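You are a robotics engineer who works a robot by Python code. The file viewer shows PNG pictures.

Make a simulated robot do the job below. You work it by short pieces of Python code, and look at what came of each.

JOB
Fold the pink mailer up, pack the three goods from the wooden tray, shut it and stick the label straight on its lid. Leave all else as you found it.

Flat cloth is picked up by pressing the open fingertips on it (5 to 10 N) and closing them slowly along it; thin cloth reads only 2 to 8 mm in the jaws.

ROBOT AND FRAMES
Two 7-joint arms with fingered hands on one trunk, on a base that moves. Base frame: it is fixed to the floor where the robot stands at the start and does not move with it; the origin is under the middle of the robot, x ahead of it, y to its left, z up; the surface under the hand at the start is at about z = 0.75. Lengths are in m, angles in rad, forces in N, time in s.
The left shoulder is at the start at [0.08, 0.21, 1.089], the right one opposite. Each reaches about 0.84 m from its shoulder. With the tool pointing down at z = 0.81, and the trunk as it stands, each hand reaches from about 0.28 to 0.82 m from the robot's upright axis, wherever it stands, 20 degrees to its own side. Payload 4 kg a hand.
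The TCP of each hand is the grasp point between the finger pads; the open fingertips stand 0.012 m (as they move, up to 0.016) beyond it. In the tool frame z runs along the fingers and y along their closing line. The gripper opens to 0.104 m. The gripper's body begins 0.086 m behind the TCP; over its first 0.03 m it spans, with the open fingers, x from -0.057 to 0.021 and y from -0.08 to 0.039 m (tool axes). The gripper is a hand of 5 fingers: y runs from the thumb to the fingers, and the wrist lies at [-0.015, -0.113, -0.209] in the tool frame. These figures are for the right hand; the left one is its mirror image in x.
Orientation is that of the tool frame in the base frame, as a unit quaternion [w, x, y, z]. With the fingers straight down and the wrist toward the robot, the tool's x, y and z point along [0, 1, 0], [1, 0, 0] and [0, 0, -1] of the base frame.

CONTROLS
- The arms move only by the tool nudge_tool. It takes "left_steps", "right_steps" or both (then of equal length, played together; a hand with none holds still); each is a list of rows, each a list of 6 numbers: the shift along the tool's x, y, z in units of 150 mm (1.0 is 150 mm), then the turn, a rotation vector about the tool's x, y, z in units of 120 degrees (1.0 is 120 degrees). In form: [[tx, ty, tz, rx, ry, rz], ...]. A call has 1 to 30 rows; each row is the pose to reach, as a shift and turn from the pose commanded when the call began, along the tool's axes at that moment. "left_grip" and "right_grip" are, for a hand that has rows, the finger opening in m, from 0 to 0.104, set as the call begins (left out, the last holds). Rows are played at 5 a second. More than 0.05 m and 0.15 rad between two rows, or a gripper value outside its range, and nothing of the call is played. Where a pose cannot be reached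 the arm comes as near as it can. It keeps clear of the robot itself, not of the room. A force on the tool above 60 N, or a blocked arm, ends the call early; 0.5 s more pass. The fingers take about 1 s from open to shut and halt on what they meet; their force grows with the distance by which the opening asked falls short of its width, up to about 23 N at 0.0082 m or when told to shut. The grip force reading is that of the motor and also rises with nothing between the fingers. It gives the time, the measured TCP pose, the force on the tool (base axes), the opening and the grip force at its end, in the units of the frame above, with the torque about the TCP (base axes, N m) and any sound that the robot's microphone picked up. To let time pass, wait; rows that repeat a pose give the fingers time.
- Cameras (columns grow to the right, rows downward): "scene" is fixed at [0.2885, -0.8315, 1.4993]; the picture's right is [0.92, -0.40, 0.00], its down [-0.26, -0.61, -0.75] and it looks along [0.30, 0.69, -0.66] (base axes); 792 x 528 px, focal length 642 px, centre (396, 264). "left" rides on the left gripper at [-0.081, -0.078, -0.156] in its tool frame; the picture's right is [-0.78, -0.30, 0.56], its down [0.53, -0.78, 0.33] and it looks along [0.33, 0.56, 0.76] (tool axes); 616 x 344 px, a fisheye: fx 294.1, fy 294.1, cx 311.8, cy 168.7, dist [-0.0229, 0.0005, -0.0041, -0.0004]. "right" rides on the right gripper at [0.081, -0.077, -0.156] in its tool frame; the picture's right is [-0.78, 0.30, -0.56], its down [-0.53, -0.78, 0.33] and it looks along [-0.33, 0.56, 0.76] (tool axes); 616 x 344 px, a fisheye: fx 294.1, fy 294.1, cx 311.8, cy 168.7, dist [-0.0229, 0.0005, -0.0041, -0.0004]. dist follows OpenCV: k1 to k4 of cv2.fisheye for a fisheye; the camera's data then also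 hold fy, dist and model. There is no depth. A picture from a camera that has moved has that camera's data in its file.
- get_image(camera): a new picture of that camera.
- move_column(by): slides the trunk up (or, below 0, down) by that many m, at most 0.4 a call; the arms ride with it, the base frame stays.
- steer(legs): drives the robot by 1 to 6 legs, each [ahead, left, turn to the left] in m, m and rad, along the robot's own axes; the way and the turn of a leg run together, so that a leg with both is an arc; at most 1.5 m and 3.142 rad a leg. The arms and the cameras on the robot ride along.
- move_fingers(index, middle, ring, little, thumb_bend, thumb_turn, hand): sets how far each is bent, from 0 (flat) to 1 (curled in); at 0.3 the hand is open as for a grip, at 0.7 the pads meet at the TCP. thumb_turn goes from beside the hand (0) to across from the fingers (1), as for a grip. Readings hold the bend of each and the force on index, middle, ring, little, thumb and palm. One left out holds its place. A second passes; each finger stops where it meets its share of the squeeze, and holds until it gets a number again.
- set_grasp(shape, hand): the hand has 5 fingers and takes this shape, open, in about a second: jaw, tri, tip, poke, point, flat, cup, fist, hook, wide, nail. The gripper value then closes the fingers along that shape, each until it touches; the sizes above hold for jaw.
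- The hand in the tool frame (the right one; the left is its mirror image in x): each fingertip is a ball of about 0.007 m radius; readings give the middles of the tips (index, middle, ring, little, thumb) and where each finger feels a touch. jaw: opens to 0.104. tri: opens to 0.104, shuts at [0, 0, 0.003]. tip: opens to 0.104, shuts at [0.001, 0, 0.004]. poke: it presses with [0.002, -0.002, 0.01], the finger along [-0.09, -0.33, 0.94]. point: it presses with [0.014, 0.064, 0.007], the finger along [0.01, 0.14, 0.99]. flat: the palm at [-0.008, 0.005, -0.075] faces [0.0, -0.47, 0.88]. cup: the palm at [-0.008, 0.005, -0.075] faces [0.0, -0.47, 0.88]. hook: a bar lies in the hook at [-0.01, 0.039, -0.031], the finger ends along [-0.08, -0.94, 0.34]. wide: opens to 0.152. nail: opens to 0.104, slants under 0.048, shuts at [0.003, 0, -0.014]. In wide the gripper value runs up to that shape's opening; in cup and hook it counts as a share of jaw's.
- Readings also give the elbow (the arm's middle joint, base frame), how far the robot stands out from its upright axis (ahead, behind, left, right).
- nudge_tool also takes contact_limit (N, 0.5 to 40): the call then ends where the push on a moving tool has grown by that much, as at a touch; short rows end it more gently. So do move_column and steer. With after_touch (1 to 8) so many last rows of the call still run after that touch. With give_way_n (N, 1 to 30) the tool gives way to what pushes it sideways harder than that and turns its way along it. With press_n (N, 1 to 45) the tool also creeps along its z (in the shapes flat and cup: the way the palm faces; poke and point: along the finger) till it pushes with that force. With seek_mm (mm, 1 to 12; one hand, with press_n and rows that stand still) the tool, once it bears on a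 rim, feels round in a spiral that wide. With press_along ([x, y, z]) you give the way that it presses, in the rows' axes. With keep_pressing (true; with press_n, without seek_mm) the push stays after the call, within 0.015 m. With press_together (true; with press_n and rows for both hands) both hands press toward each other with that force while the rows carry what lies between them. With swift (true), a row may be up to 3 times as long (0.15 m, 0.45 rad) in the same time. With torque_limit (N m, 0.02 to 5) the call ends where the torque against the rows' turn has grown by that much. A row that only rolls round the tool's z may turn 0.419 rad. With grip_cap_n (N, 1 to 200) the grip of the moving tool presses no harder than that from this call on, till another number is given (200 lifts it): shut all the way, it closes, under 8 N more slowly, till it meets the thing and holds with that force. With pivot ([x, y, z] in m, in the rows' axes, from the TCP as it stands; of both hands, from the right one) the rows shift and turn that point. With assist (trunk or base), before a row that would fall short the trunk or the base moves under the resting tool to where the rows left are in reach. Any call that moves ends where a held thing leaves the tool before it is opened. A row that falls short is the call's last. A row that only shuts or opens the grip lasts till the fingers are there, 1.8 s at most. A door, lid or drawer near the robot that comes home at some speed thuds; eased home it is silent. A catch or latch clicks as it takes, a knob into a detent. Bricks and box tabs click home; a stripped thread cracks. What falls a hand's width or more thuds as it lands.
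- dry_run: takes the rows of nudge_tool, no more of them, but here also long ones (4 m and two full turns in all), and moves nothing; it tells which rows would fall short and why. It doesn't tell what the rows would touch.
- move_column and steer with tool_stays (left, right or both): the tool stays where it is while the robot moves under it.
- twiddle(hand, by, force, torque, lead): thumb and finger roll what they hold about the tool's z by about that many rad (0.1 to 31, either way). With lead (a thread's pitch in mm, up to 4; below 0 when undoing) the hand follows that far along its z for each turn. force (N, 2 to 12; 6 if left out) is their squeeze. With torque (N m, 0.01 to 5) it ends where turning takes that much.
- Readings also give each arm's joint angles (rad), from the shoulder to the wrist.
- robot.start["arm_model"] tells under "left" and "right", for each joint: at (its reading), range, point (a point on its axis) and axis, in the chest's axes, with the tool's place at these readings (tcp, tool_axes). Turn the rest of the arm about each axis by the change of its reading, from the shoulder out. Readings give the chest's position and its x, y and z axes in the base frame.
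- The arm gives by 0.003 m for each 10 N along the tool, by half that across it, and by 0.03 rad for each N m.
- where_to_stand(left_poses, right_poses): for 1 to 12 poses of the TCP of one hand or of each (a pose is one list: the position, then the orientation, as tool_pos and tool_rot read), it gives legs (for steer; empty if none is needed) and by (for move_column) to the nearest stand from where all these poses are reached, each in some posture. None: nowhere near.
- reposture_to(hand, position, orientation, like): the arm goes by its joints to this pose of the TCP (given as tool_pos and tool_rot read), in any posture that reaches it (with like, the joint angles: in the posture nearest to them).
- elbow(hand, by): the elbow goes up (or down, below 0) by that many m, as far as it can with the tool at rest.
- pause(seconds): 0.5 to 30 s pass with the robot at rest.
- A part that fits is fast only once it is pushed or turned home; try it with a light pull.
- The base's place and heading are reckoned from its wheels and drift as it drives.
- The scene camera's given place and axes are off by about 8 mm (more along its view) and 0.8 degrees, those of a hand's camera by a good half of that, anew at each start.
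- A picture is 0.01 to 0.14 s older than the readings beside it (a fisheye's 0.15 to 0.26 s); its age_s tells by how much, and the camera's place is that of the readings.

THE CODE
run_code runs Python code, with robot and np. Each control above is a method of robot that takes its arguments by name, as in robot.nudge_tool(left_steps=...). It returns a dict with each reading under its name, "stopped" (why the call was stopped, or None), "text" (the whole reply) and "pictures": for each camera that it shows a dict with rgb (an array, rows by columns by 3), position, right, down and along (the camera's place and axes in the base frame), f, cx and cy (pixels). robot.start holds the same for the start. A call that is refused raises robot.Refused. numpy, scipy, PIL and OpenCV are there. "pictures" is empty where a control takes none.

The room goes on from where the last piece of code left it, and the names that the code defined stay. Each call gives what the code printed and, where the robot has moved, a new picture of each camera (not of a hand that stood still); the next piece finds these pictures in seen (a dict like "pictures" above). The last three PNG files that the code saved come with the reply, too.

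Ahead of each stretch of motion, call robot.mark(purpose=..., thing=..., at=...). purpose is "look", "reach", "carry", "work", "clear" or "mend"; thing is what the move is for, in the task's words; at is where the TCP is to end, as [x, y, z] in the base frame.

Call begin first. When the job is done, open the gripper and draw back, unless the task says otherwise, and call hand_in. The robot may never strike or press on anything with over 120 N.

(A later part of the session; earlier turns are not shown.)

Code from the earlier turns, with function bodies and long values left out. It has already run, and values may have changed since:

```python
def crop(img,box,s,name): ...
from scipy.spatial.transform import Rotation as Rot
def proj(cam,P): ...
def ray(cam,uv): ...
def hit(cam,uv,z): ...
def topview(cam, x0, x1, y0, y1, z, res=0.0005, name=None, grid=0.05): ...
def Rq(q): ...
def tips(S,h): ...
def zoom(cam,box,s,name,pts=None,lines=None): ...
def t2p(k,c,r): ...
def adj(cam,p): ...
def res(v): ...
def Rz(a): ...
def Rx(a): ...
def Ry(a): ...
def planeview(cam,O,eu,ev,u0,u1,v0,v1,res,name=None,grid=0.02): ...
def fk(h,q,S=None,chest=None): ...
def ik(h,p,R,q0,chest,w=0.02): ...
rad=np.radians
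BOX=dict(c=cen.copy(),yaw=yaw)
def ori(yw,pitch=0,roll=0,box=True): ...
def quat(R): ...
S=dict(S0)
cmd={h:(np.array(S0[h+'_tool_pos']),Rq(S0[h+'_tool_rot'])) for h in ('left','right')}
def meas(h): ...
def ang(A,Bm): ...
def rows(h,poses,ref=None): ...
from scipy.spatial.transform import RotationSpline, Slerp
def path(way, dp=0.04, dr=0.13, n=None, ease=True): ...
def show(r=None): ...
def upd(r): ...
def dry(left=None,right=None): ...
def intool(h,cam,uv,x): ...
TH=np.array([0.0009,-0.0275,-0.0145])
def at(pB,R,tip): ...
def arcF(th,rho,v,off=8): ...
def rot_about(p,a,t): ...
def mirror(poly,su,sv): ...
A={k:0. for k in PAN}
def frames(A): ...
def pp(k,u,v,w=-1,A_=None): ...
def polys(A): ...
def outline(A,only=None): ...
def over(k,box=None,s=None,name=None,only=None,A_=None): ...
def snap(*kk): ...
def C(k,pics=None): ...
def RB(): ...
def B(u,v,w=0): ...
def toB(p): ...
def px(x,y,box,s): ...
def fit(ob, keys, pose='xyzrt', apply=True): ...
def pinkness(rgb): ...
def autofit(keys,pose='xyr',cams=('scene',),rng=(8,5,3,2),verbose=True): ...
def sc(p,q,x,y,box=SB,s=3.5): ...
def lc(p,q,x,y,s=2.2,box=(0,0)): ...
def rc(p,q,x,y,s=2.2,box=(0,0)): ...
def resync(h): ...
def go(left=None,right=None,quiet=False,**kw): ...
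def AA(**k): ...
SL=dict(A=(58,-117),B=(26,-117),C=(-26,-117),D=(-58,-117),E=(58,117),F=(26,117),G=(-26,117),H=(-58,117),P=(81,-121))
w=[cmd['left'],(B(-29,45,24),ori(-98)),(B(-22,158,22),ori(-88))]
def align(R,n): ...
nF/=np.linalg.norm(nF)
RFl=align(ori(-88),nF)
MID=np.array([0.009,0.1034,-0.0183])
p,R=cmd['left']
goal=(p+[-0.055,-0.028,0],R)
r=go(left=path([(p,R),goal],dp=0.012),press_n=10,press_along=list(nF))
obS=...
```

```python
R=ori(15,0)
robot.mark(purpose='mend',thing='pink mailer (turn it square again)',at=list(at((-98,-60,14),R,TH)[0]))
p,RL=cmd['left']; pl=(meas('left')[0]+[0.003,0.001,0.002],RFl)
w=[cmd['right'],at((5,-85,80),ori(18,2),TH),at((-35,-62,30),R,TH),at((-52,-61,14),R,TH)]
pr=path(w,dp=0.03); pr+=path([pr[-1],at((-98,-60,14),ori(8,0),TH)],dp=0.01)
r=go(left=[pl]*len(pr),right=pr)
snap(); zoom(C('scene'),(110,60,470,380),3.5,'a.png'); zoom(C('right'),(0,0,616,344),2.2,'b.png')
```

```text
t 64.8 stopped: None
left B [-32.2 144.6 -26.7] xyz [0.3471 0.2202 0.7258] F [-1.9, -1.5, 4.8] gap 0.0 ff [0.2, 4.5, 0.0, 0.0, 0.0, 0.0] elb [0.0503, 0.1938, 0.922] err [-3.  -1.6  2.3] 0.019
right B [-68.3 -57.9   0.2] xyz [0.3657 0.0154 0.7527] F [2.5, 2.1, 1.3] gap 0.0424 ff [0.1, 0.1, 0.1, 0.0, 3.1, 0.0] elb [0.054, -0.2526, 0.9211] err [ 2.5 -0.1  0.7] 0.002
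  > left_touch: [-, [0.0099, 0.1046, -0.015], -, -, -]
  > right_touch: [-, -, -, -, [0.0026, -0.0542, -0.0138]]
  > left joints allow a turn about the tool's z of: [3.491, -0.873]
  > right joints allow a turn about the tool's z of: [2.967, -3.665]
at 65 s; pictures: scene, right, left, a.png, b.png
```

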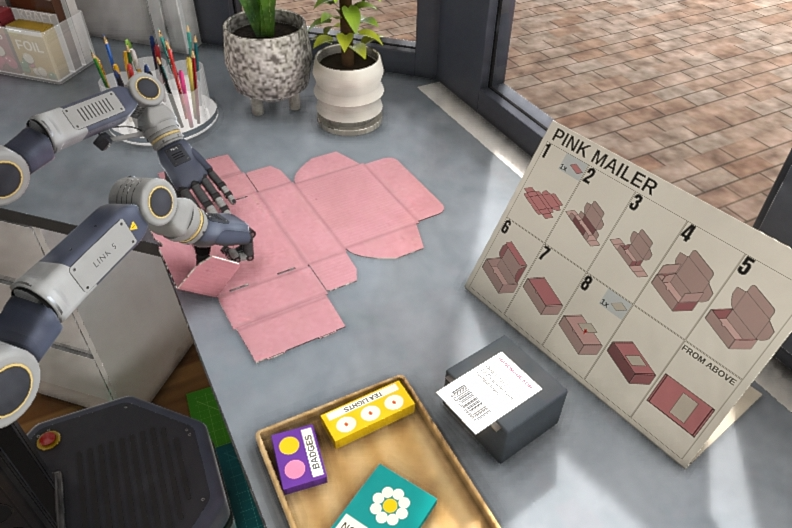

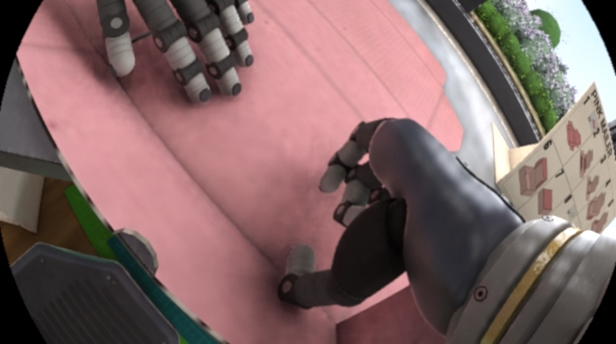

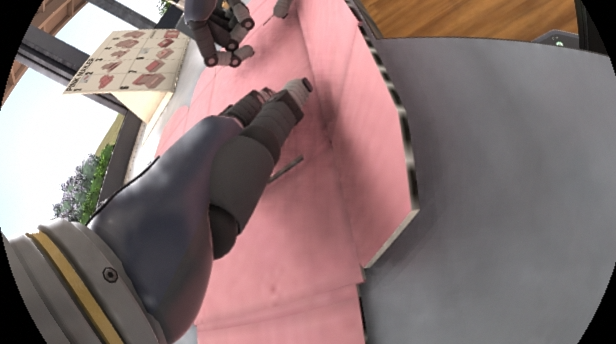

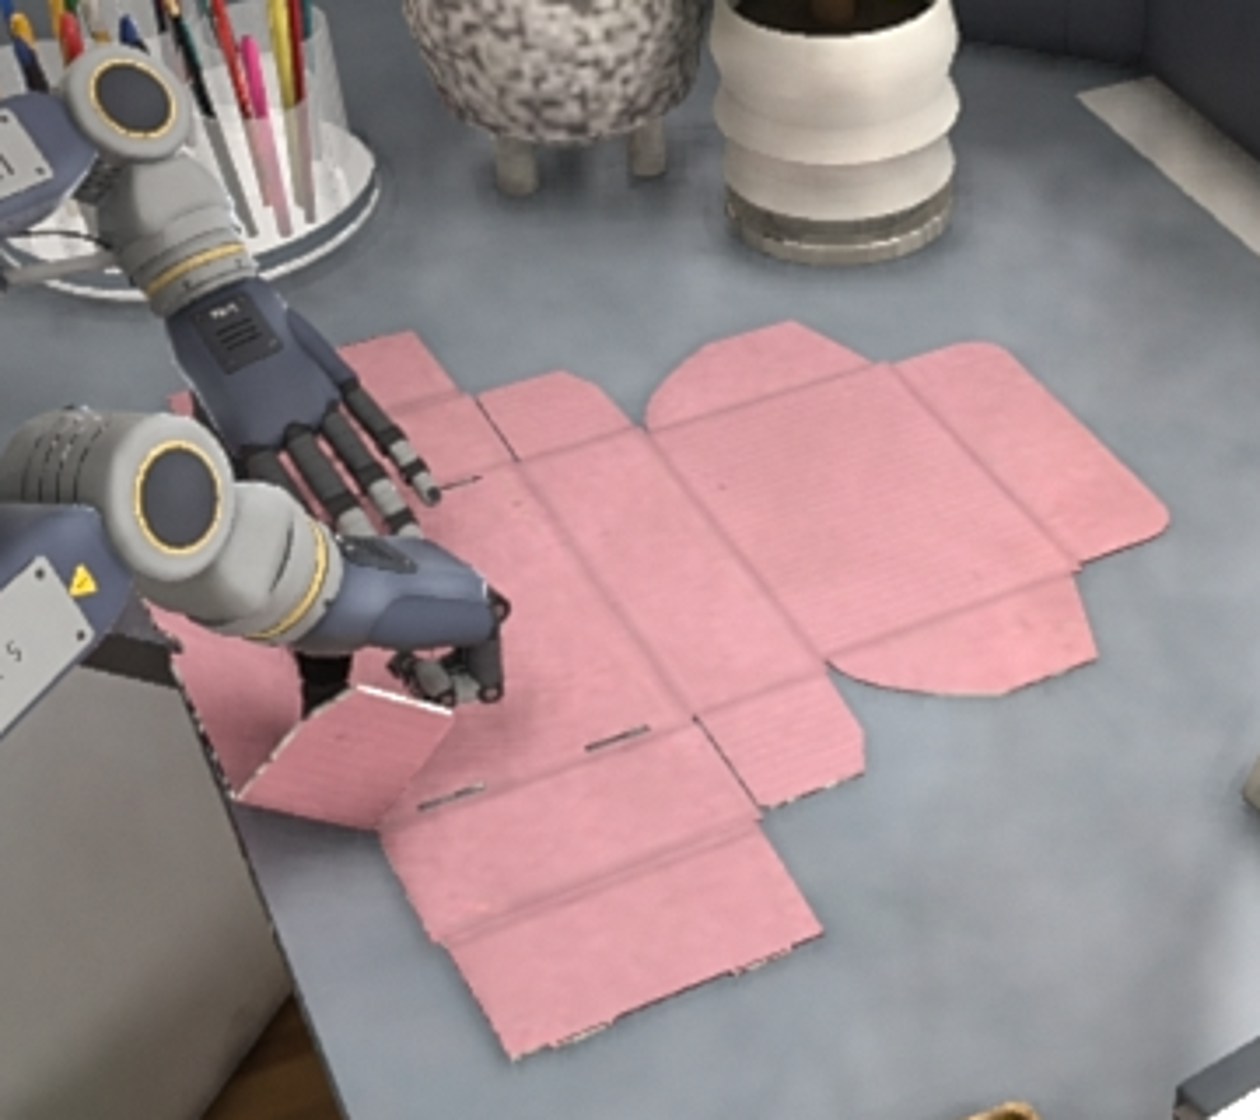

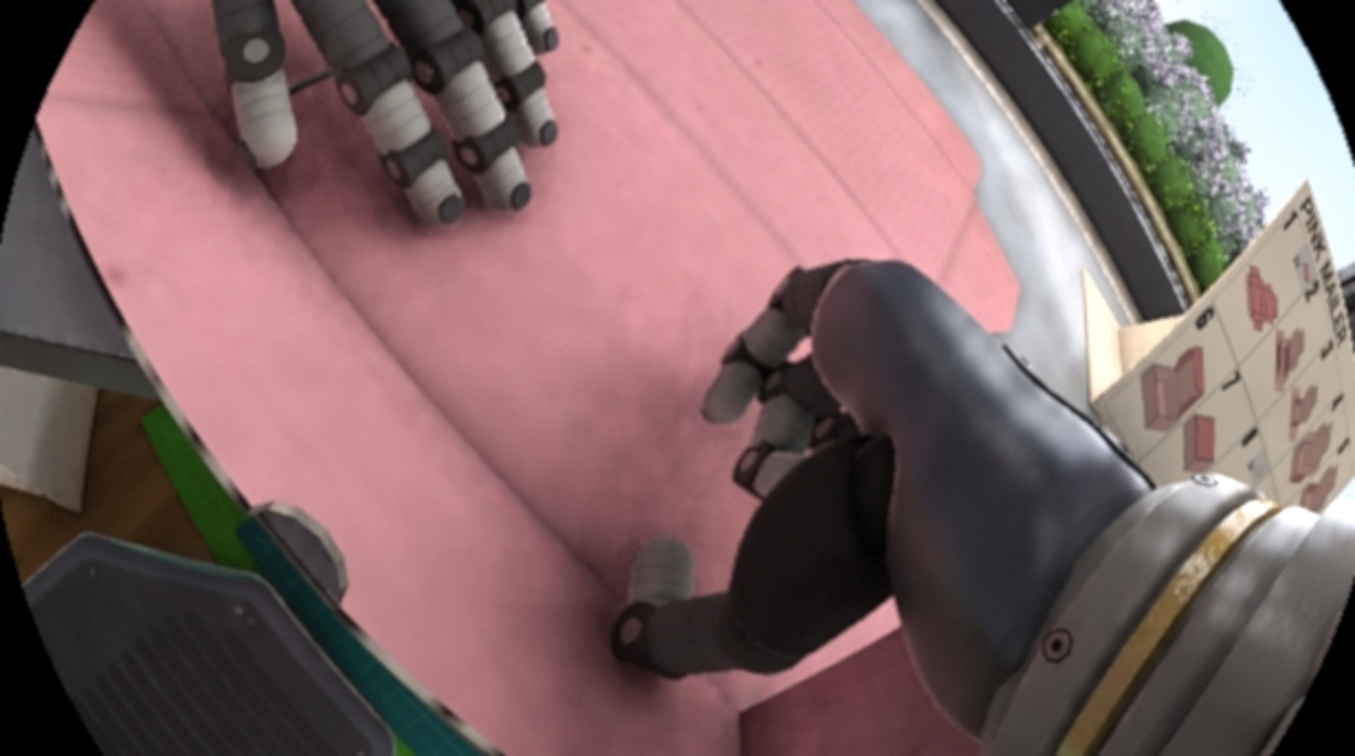

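```python
obS=[sc('base',SL[k],*q) for k,q in dict(A=(648,729),B=(587,747),C=(483,787),D=(419,808),P=(695,717),E=(480,479)).items()]+[sc('lid',(156.5,-112),828,662),sc('lid',(156.5,112),648,428),sc('dR',(279,-179),1098,658),sc('dL',(279,179),790,321),sc('iR',(73,-278),822,933),sc('iR',(-73,-278),513,1060),sc('eKR',(136,-195),866,770),sc('F',(-155,-121),233,797),sc('eFR',(-136,-195),358,688)]
fit(obS,['F','eFR'],'xyr')
print(np.round(toB(tips(S,'left')),1)); print(np.round(toB(tips(S,'right')),1)); print(B(292,-140))
IX=np.array([0.0005,0.0273,-0.0143])
for yw,pt in ((0,-5),(8,-5),(15,-5)):
    dry(right=[at((305,-145,8),ori(yw,pt),IX)])
```

```text
c [0.3995 0.0795 0.7525] yaw 6.0 tilt [0. 0.] {'F': np.float64(40.2), 'eFR': np.float64(83.6)} res [0.2 0.8 0.5 0.3 0.3 0.4 1.4 1.5 0.4 0.2 0.5 0.9 0.9 0.2 0.1]
[[-40.8  52.3   7.8]
 [-17.4  44.    5.6]
 [  1.5  54.8  12.5]
 [ 20.3  81.7  24.4]
 [-78.9  88.9  22.4]]
[[-14.4 -51.6  14.5]
 [-41.8 -70.5  47.3]
 [-39.8 -86.1  56. ]
 [-37.  -97.5  62.7]
 [-67.8 -65.9  14.3]]
[ 0.7045376  -0.02913995  0.7525    ]
every row is in reach
right fingertips at the last pose, as now bent (base frame): [[0.719, -0.032, 0.76], [0.692, -0.045, 0.795], [0.691, -0.061, 0.803], [0.692, -0.073, 0.81], [0.664, -0.036, 0.765]]
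every row is in reach
right fingertips at the last pose, as now bent (base frame): [[0.719, -0.032, 0.76], [0.694, -0.049, 0.795], [0.696, -0.065, 0.803], [0.698, -0.076, 0.81], [0.665, -0.043, 0.765]]
every row is in reach
right fingertips at the last pose, as now bent (base frame): [[0.719, -0.032, 0.76], [0.696, -0.052, 0.795], [0.7, -0.067, 0.803], [0.704, -0.079, 0.81], [0.667, -0.05, 0.765]]
at 65 s; pictures: scene
```

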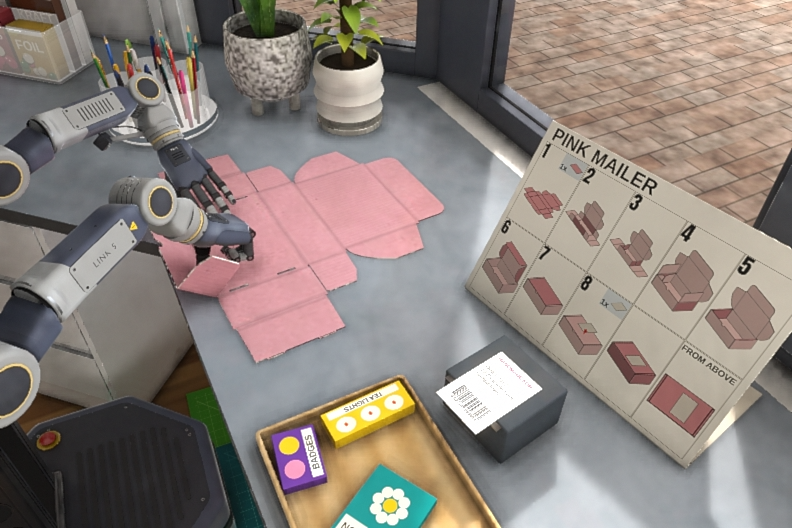

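```python
Rh=ori(-2,-7)
robot.mark(purpose='reach',thing='lid of the pink mailer',at=list(at((304,-146,18),Rh,IX)[0]))
R=cmd['right'][1]
w=[cmd['right'],at((-38,-62,30),R,TH),at((60,-85,70),ori(4,-2),TH),at((270,-140,50),Rh,IX),at((304,-146,18),Rh,IX)]
r=go(right=path(w,dp=0.04))
robot.mark(purpose='work',thing='base of the pink mailer (hold it down)',at=list(meas('left')[0]))
r=go(left=[cmd['left']]*6,press_n=16,press_along=list(nF),keep_pressing=True)
print(np.round(toB(tips(S,'left')),1)); print(np.round(toB(tips(S,'right')),1))
snap(); A['F']=66; A['eFR']=86
over('scene'); over('right')
```

```text
t 68.3 stopped: None
left B [-36.9 145.8 -26.6] xyz [0.3475 0.2206 0.7259] F [-0.2, -0.7, 3.4] gap 0.0 ff [0.4, 4.2, 0.0, 0.0, 0.0, 0.0] elb [0.0524, 0.1911, 0.9218] err [-2.6 -1.2  2.4] 0.019
right B [ 276.8 -146.5    5. ] xyz [ 0.6901 -0.0372  0.7575] F [0.2, 0.1, -0.5] gap 0.0412 ff [0.1, 0.0, 0.1, 0.0, 0.0, 0.1] elb [0.3197, -0.1198, 1.0613] err [ 1.7 -0.8 -2.1] 0.001
  > left_touch: [[-0.013, 0.0963, -0.0187], [0.0097, 0.1047, -0.0154], -, -, -]
  > right joints allow a turn about the tool's z of: [0.175, -0.349]
t 70.0 stopped: None
left B [-35.6 146.3 -33.6] xyz [0.3487 0.2212 0.7189] F [-2.1, 3.1, 13.8] gap 0.0 ff [4.4, 8.5, 0.0, 0.1, 0.5, 0.0] elb [0.054, 0.1952, 0.9205] err [-0.7  0.7  4.2] 0.05
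right B [ 276.5 -143.5    5.2] xyz [ 0.6895 -0.0342  0.7577] F [-0.8, 0.5, 0.5] gap 0.0412 ff [0.0, 0.1, 0.0, 0.0, 0.0, 0.0] elb [0.3197, -0.1198, 1.0613] err [ 1.1  2.2 -1.9] 0.001
  > left_mean force: [-2.09, 1.71, 10.32]
  > left_still pressing with: 16
  > left_touch: [[-0.0119, 0.0974, -0.0221], [0.0095, 0.1071, -0.0171], -, -, [-0.0473, 0.059, -0.0391]]
  > right_mean force: [-0.12, 0.34, 0.01]
  > left joints allow a turn about the tool's z of: [3.491, -0.873]
[[-40.2  52.4   6.4]
 [-15.6  44.3   5.8]
 [  3.3  57.1   8.6]
 [ 21.8  84.4  19.9]
 [-75.3  91.1  16.4]]
[[ 305.4 -144.    16. ]
 [ 277.4 -153.    52.5]
 [ 275.2 -168.4   61.5]
 [ 274.9 -180.1   68.1]
 [ 250.4 -141.2   23.3]]
at 70 s; pictures: scene, right, left, o_scene.png, o_right.png
```

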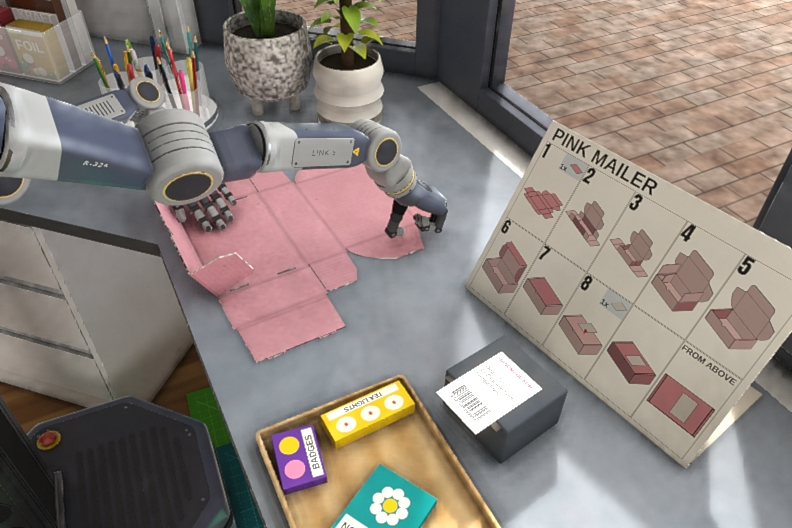

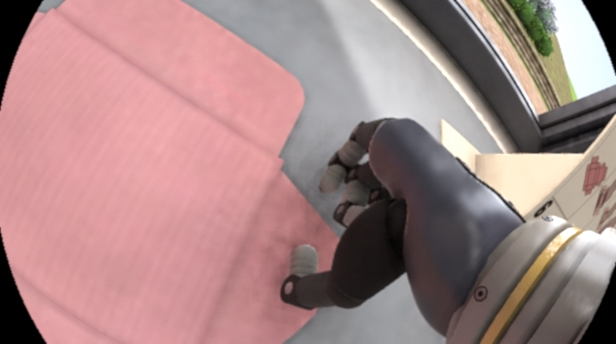

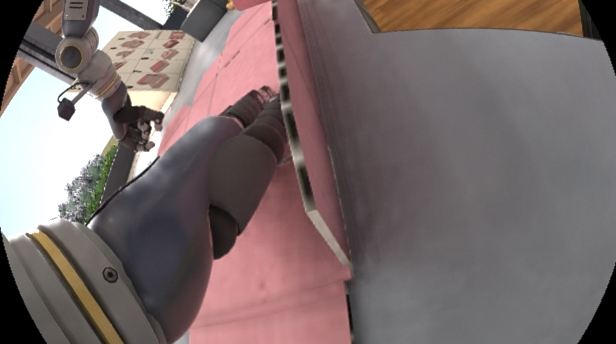

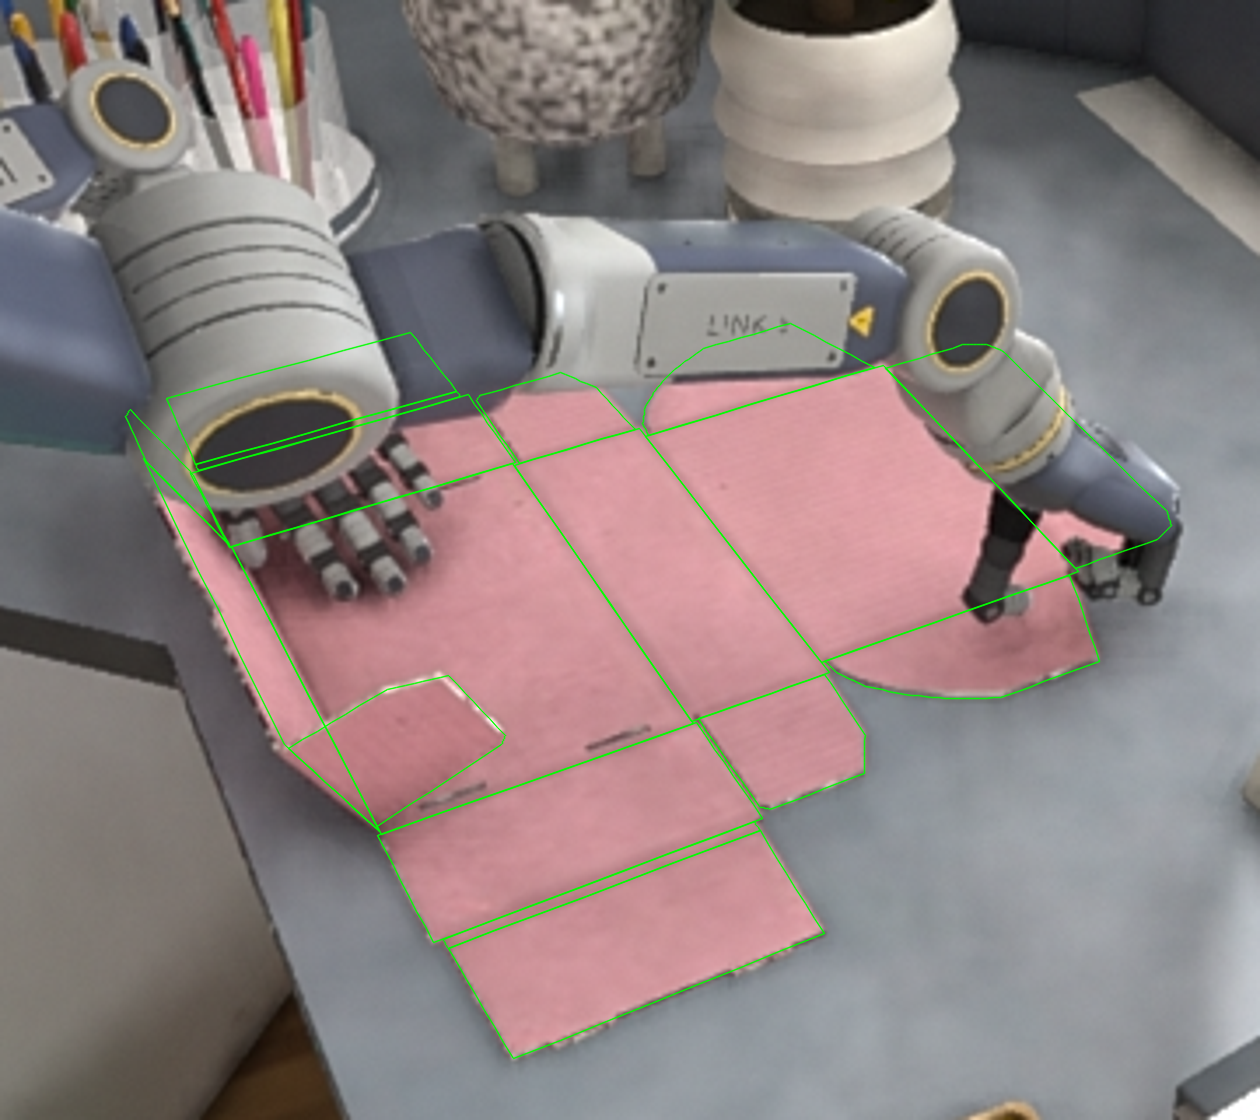

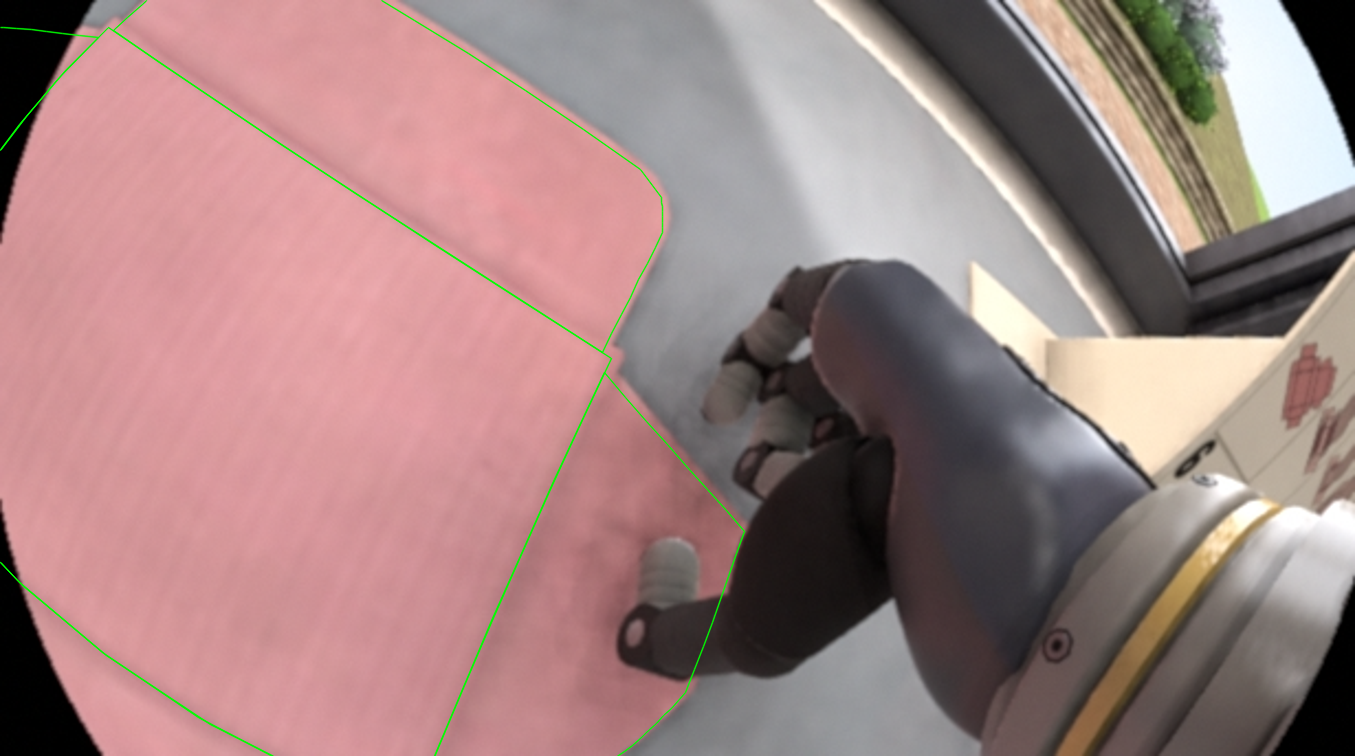

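```python
robot.mark(purpose='reach',thing='edge of the lid (get the nail under it)',at=list(at((293,-144,7),Rh,IX)[0]))
dn=list(Rh.T@np.array([0,0,-1.]))
r=go(right=[at((302,-146,13),Rh,IX),at((301,-146,11),Rh,IX)]+[at((301,-146,11),Rh,IX)]*2,press_n=3,press_along=dn)
print(np.round(toB(tips(S,'right')),1))
p,R=cmd['right']; du=RB()[:,0]
r=go(right=[(p-du*d/1000,R) for d in (2,4,6,8,10)],press_n=3,press_along=dn)
print(np.round(toB(tips(S,'right')),1))
snap(); zoom(C('right'),(250,130,390,250),8,'a.png')
```

```text
t 71.3 stopped: None
left B [-34.5 146.2 -33.7] xyz [0.3498 0.2212 0.7188] F [-2.7, -0.6, 15.8] gap 0.0 ff [5.7, 10.2, 0.1, 0.1, 0.8, 0.0] elb [0.054, 0.1952, 0.9205] err [0.4 0.7 4.1] 0.057
right B [ 272.9 -145.3   -7.7] xyz [ 0.6861 -0.0364  0.7448] F [-1.0, 0.9, 1.0] gap 0.0411 ff [0.7, 0.1, 0.0, 0.1, 0.0, 0.1] elb [0.3212, -0.1204, 1.0638] err [0. 0. 0.] 0.002
  > left_mean force: [-1.76, 0.14, 15.73]
  > left_still pressing with: 16
  > left_touch: [[-0.013, 0.0955, -0.0209], [0.0102, 0.1056, -0.0162], -, -, [-0.0477, 0.0593, -0.0399]]
  > right_mean force: [0.25, 0.05, 0.01]
  > right_touch: [[0.0054, 0.0224, -0.0077], -, -, -, -]
  > right joints allow a turn about the tool's z of: [0.175, -0.175]
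[[ 301.7 -145.8    3.2]
 [ 273.7 -154.8   39.6]
 [ 271.5 -170.2   48.6]
 [ 271.1 -181.9   55.2]
 [ 246.7 -143.    10.3]]
t 72.8 stopped: None
left B [-35.  144.6 -33.5] xyz [0.3495 0.2196 0.719 ] F [-2.2, -2.3, 17.5] gap 0.0 ff [6.3, 10.8, 0.0, 0.1, 0.0, 0.0] elb [0.0526, 0.1947, 0.9206] err [ 0.1 -0.9  4.3] 0.061
right B [ 265.1 -146.1   -5.4] xyz [ 0.6784 -0.038   0.7471] F [2.6, 1.7, 3.1] gap 0.0429 ff [4.8, 0.0, 0.0, 0.1, 0.0, 0.0] elb [0.3019, -0.1136, 1.0441] err [0.4 0.3 1. ] 0.006
  > left_still pressing with: 16
  > left_touch: [[-0.0121, 0.0958, -0.0207], [0.0095, 0.1061, -0.0152], -, -, -]
  > right_touch: [[0.0037, 0.0258, -0.0076], -, -, -, -]
  > right joints allow a turn about the tool's z of: [0.349, -0.349]
[[ 295.9 -146.4    4.8]
 [ 265.6 -155.7   41.9]
 [ 263.4 -171.1   50.8]
 [ 263.  -182.8   57.5]
 [ 238.8 -143.9   12.5]]
at 73 s; pictures: scene, right, a.png
```

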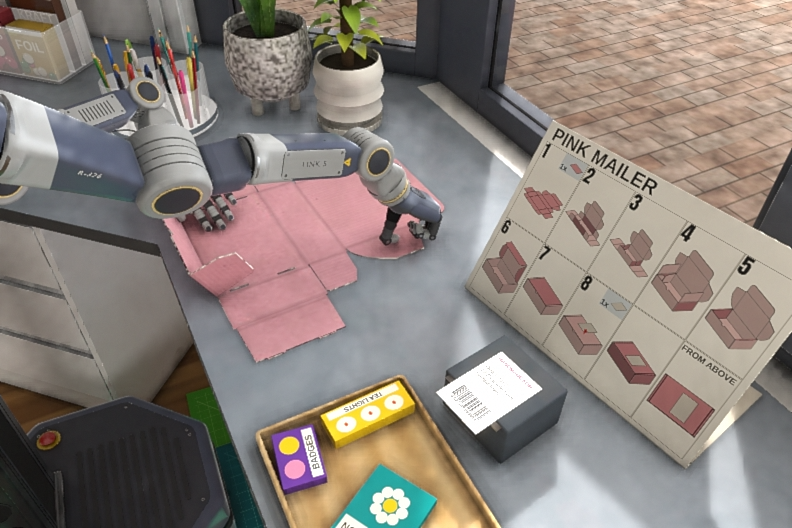

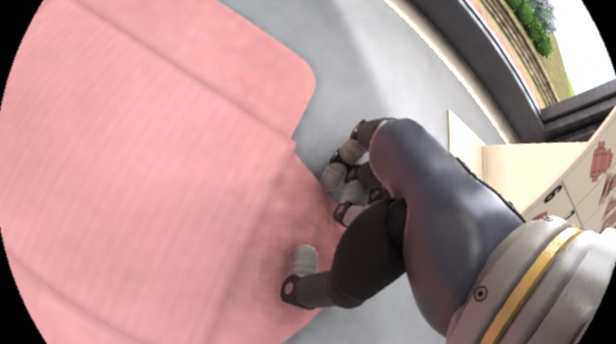

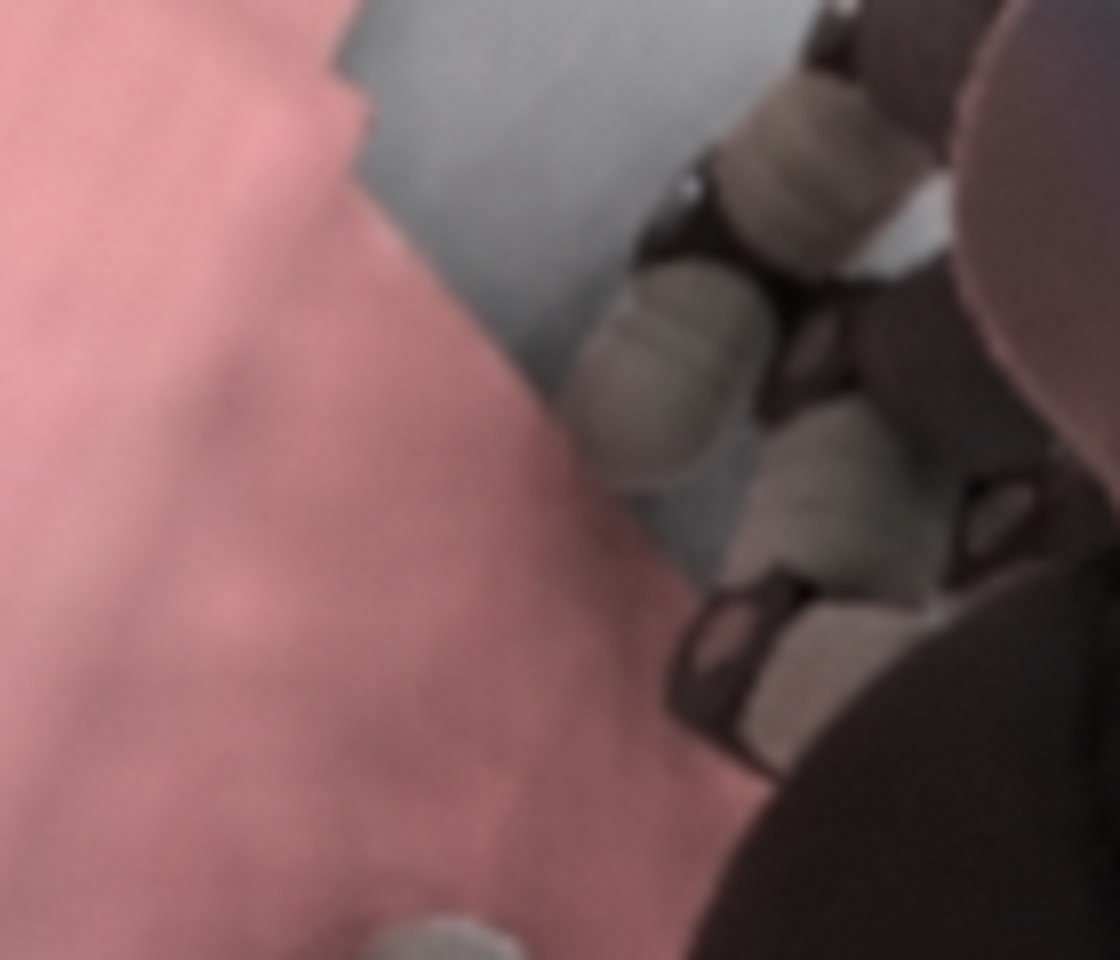

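```python
p,R=cmd['right']; t0=toB(p+R@IX); print(t0)
r0=np.hypot(t0[0]-79,t0[2]+1); a0=np.degrees(np.arctan2(t0[2]+1,t0[0]-79))
def arcK(a,r,v): return (79+r*np.cos(rad(a)),v,-1+r*np.sin(rad(a)))
ps=[at(arcK(a0+d,r0-0.10*d,t0[1]),ori(-2,-7-0.3*d),IX) for d in (0.7,1.8,3.3,5,7,9,11,13,14)]
robot.mark(purpose='work',thing='back wall and lid of the pink mailer',at=list(ps[-1][0]))
r=go(right=ps)
print(np.round(toB(tips(S,'right')),1))
snap(); zoom(C('right'),(250,130,390,250),6,'a.png'); over('scene',A_=AA(K=10,lid=4))
```

```text
[ 293.44282478 -146.7858843     4.4960992 ]
t 75.1 stopped: None
left B [-35.9 144.7 -30.7] xyz [0.3486 0.2196 0.7218] F [-3.4, 0.1, 16.9] gap 0.0 ff [7.4, 9.4, 0.0, 0.0, 0.0, 0.1] elb [0.0526, 0.1947, 0.9206] err [-0.8 -0.9  7.1] 0.061
right B [ 256.1 -149.6   45.9] xyz [ 0.6698 -0.0425  0.7984] F [7.6, -4.1, 1.6] gap 0.042 ff [8.6, 0.1, 0.1, 0.1, 0.0, 0.1] elb [0.2943, -0.0987, 1.0434] err [ 1.6 -3.2 -1.2] 0.012
  > left_still pressing with: 16
  > left_touch: [[-0.0129, 0.0947, -0.0192], [0.0099, 0.1047, -0.0139], -, -, -]
  > right_touch: [[0.0048, 0.0245, -0.0064], -, -, -, -]
  > right joints allow a turn about the tool's z of: [0.524, -0.698]
[[ 285.6 -150.3   54.6]
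 [ 259.8 -159.2   93.1]
 [ 258.2 -174.6  102.2]
 [ 258.2 -186.3  108.8]
 [ 231.1 -147.3   65.5]]
at 75 s; pictures: scene, right, a.png, o_scene.png
```

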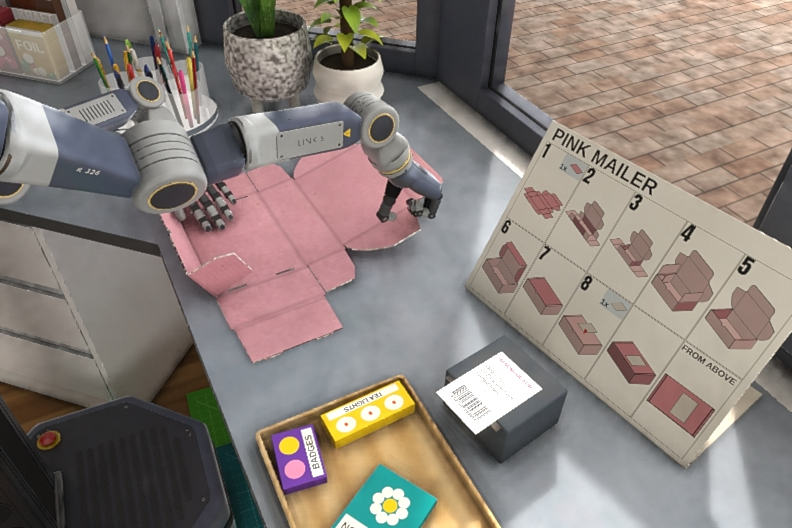

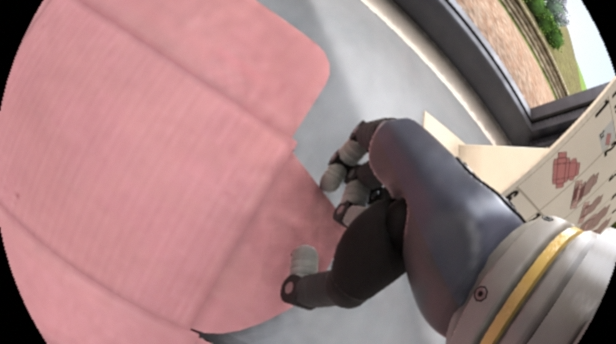

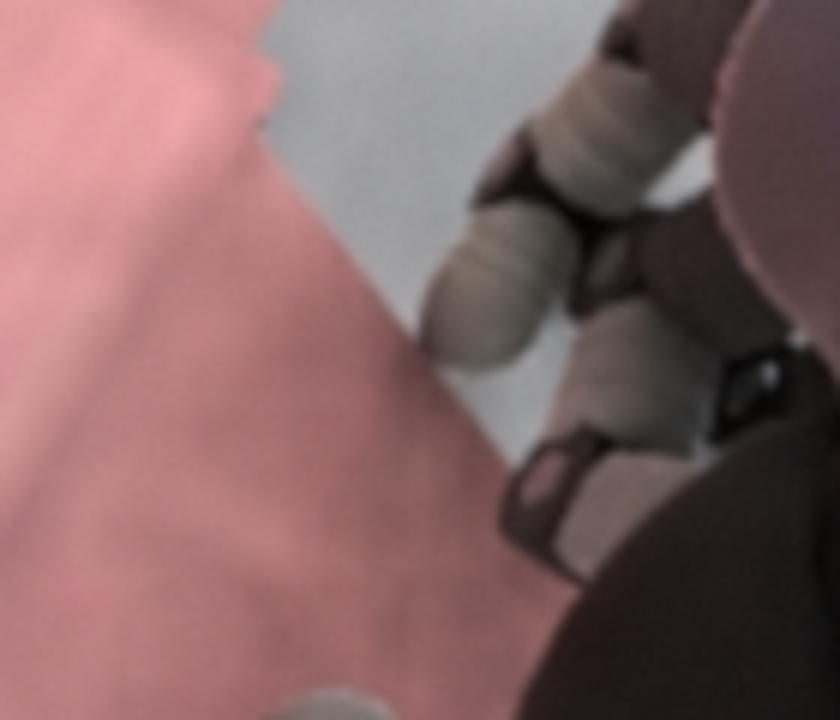

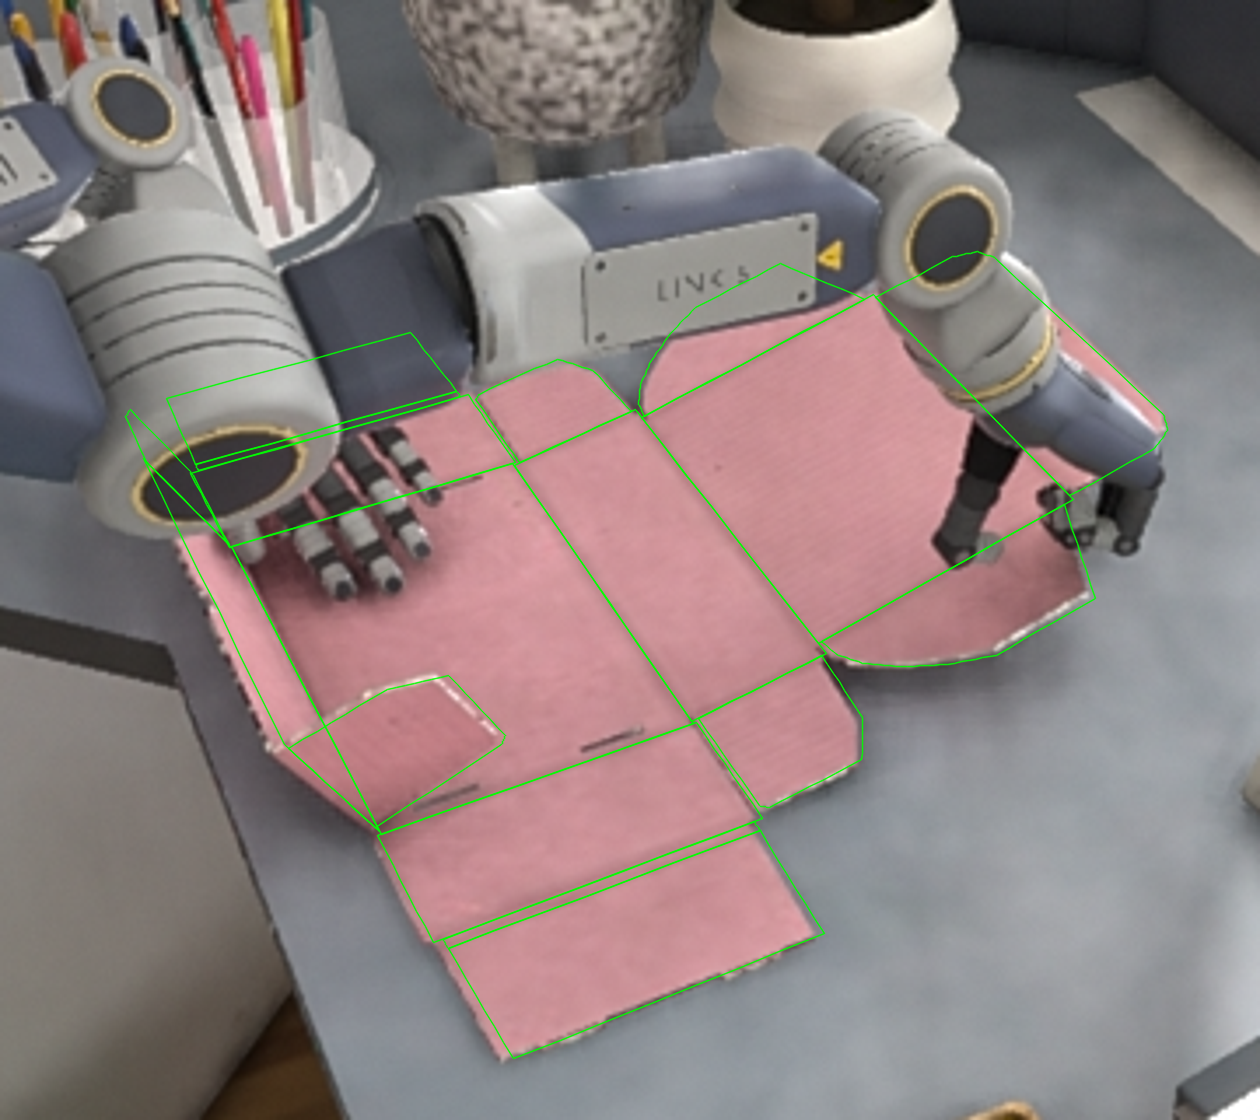

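```python
def lift_more(da,dr,pitch,press=6.5,n=6):
    p,R=cmd['right']; t0=toB(p+R@IX)
    r0=np.hypot(t0[0]-79,t0[2]+1); a0=np.degrees(np.arctan2(t0[2]+1,t0[0]-79))
    R1=ori(-2,pitch); sl=Slerp([0,1],Rot.from_matrix([R,R1]))
    ps=[at(arcK(a0+da*s,r0+dr*s,t0[1]),sl(s).as_matrix(),IX) for s in np.arange(1,n+1)/n]
    am=rad(a0+da/2); d=RB()@np.array([-0.946*np.cos(am),0.325,-0.946*np.sin(am)])
    kw=dict(press_n=press,press_along=list(R.T@d)) if press else {}
    r=go(right=ps,**kw); t=toB(tips(S,'right')[0]); print(np.round(t,1),np.hypot(t[0]-79,t[2]+1),np.degrees(np.arctan2(t[2]+1,t[0]-79)))
    return r
robot.mark(purpose='work',thing='back wall and lid of the pink mailer',at=list(B(240,-147,105)))
r=lift_more(15,-2.5,-17,n=8)
snap(); zoom(C('right'),(250,130,390,250),6,'a.png'); over('scene',A_=AA(K=20,lid=14))
```

```text
t 77.3 stopped: None
left B [-35.7 144.8 -32.5] xyz [0.3488 0.2197 0.72  ] F [-3.0, 1.5, 14.8] gap 0.0956 ff [5.8, 9.9, 0.0, 0.0, 0.0, 0.0] elb [0.0521, 0.1913, 0.9197] err [-0.6 -0.8  5.3] 0.058
right B [ 215.9 -141.2   94.7] xyz [ 0.629  -0.0383  0.8472] F [-0.1, 0.1, -0.5] gap 0.0408 ff [0.0, 0.0, 0.1, 0.0, 0.1, 0.0] elb [0.2851, -0.0881, 1.0364] err [0. 0. 0.] 0.005
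  > left_still pressing with: 16
  > left_touch: [[-0.0124, 0.0947, -0.0204], [0.0102, 0.1049, -0.015], -, -, -]
  > right joints allow a turn about the tool's z of: [0.873, -1.047]
[ 245.6 -141.2   99.7] 194.65906296848416 31.16469724668186
at 77 s; pictures: scene, right, left, a.png, o_scene.png
```

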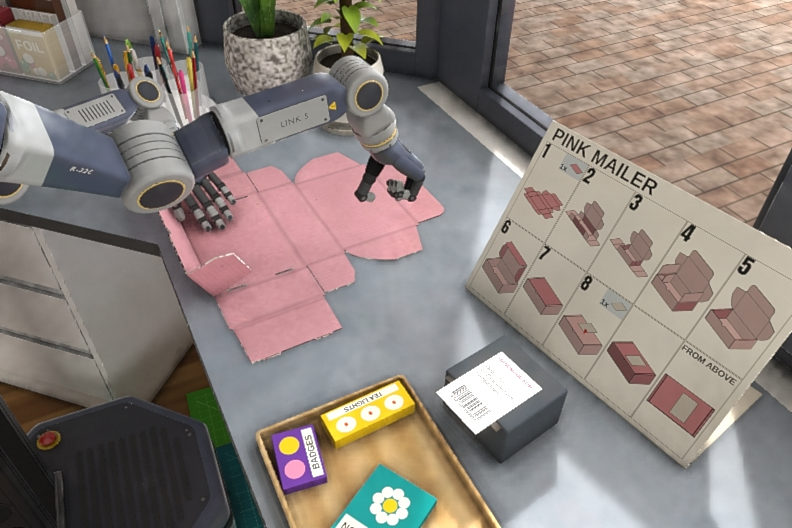

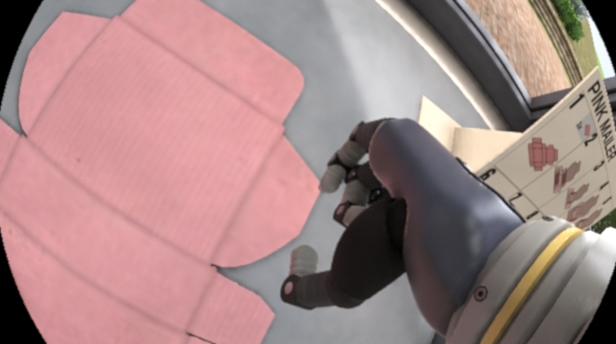

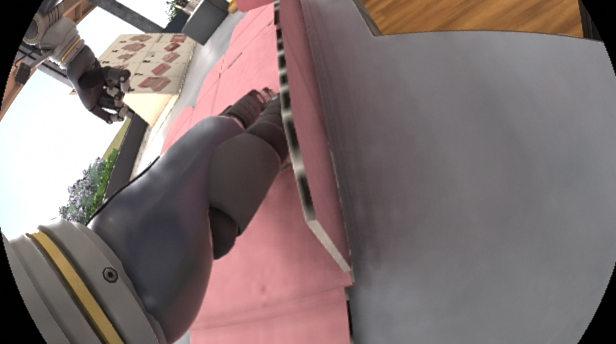

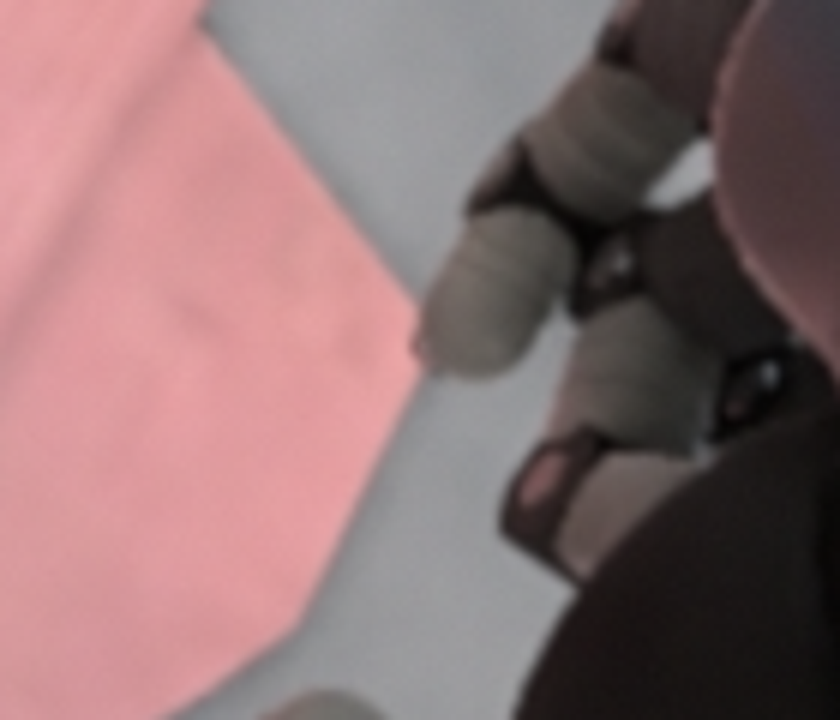

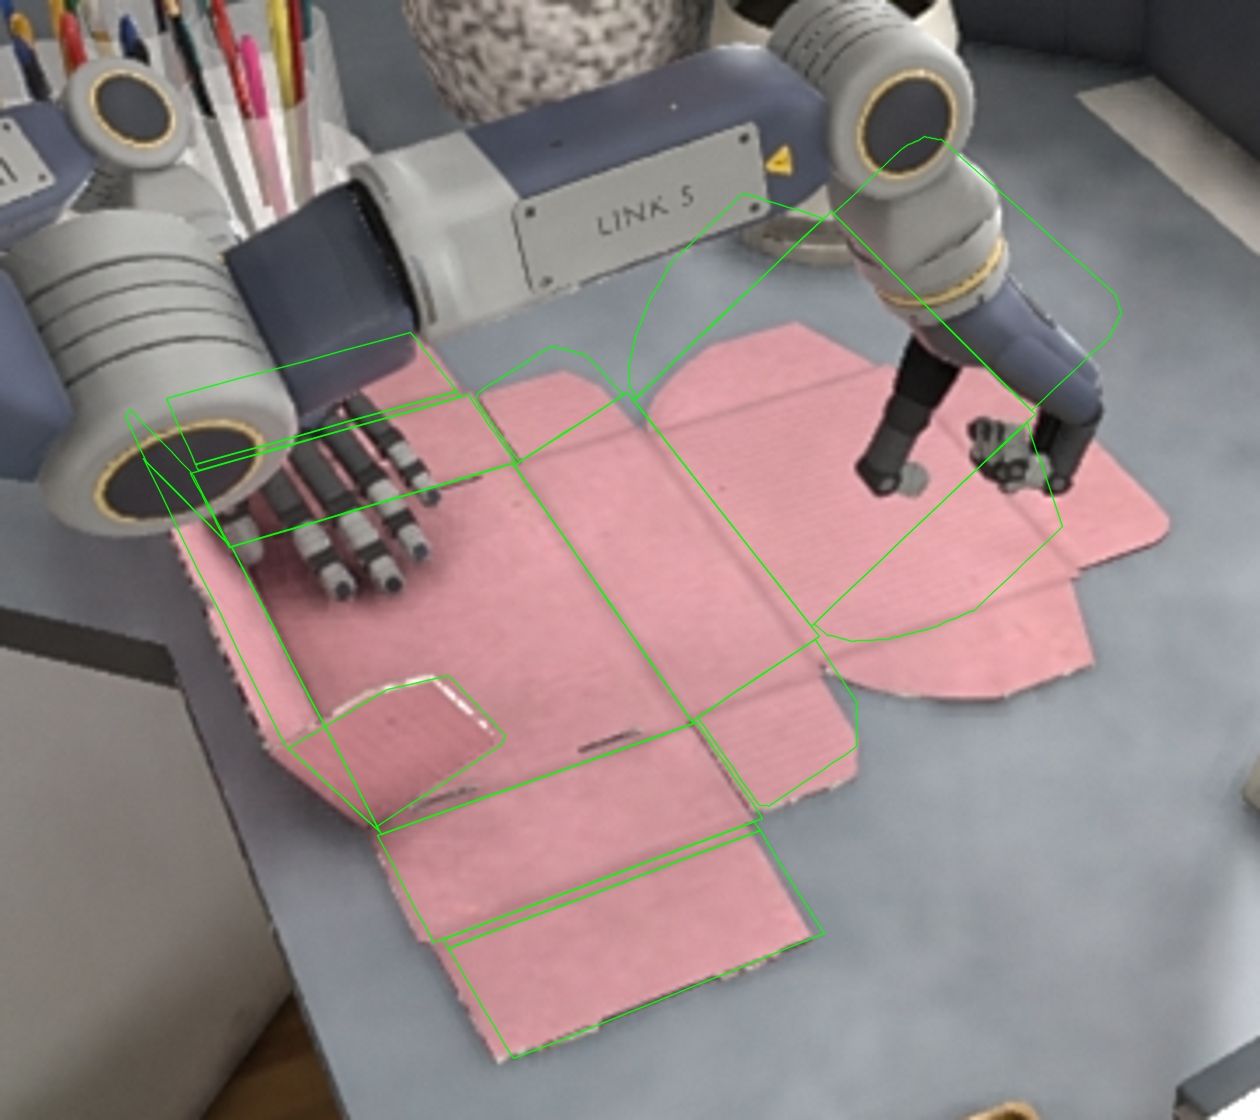

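```python
obS=[sc('base',SL[k],*q) for k,q in dict(A=(639,732),B=(579,750),C=(475,790),D=(412,810),E=(481,479)).items()]+[sc('lid',(156.5,-112),821,667),sc('dR',(279,-179),1094,664),sc('dL',(279,179),796,323),sc('iR',(73,-278),812,936),sc('iR',(-73,-278),499,1061),sc('eKR',(136,-195),857,773),sc('F',(-155,-121),271,749),sc('eFR',(-136,-195),432,679)]
obR=[rc('lid',(156.5,-112),213,265.5,1),rc('dR',(279,-179),320.5,189,1),rc('lid',(171.6,45.1),78.5,160,1),rc('base',(81,-121),187,333,1)]
fit(obR,[],'xy'); fit(obS+obR,['F','eFR'],'xyr')
robot.mark(purpose='mend',thing='edge of the lid (shape the fingers to get under it)',at=list(meas('right')[0]))
r=upd(robot.move_fingers(middle=0.0,thumb_bend=0.62,thumb_turn=0.25,hand='right')); show(r)
print(S['right_bend'],S['right_fingertips'])
```

```text
c [0.3954 0.0767 0.7525] yaw 6.0 tilt [0. 0.] {} res [2.5 4.  4.1 1.6]
c [0.3973 0.0795 0.7525] yaw 5.1 tilt [0. 0.] {'F': np.float64(63.6), 'eFR': np.float64(83.7)} res [0.7 0.8 0.7 0.4 0.3 1.  0.8 0.7 0.7 0.6 1.4 0.6 0.  2.7 3.8 1.4 0.4]
t 79.4 stopped: None
left B [-35.7 144.1 -32.7] xyz [0.3489 0.2199 0.7198] F [-3.3, 1.0, 14.5] gap 0.0 ff [5.1, 10.0, 0.0, 0.0, 0.0, 0.0] elb [0.0521, 0.1913, 0.9197] err [-0.5 -0.6  5.1] 0.057
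right B [ 222.1 -138.7   92.6] xyz [ 0.6309 -0.0388  0.8451] F [-0.2, -0.4, 0.7] gap 0.0389 ff [0.1, 0.0, 0.0, 0.0, 0.0, 0.0] elb [0.2876, -0.0844, 1.0423] err [ 1.9 -0.5 -2.1] 0.005
  > left_mean force: [-3.04, 1.38, 15.38]
  > left_still pressing with: 16
  > left_touch: [[-0.0115, 0.0965, -0.0205], [0.0098, 0.1061, -0.016], -, -, -]
  > right_mean force: [0.07, -0.02, -0.21]
[0.64, 0.61, 0.95, 0.96, 0.61, 0.85] [[0.0017, 0.0285, -0.0138], [-0.011, 0.0271, -0.0087], [-0.025, -0.0073, -0.0558], [-0.0367, -0.008, -0.0624], [0.0256, -0.0186, 0.0011]]
at 79 s; pictures: scene, left
```

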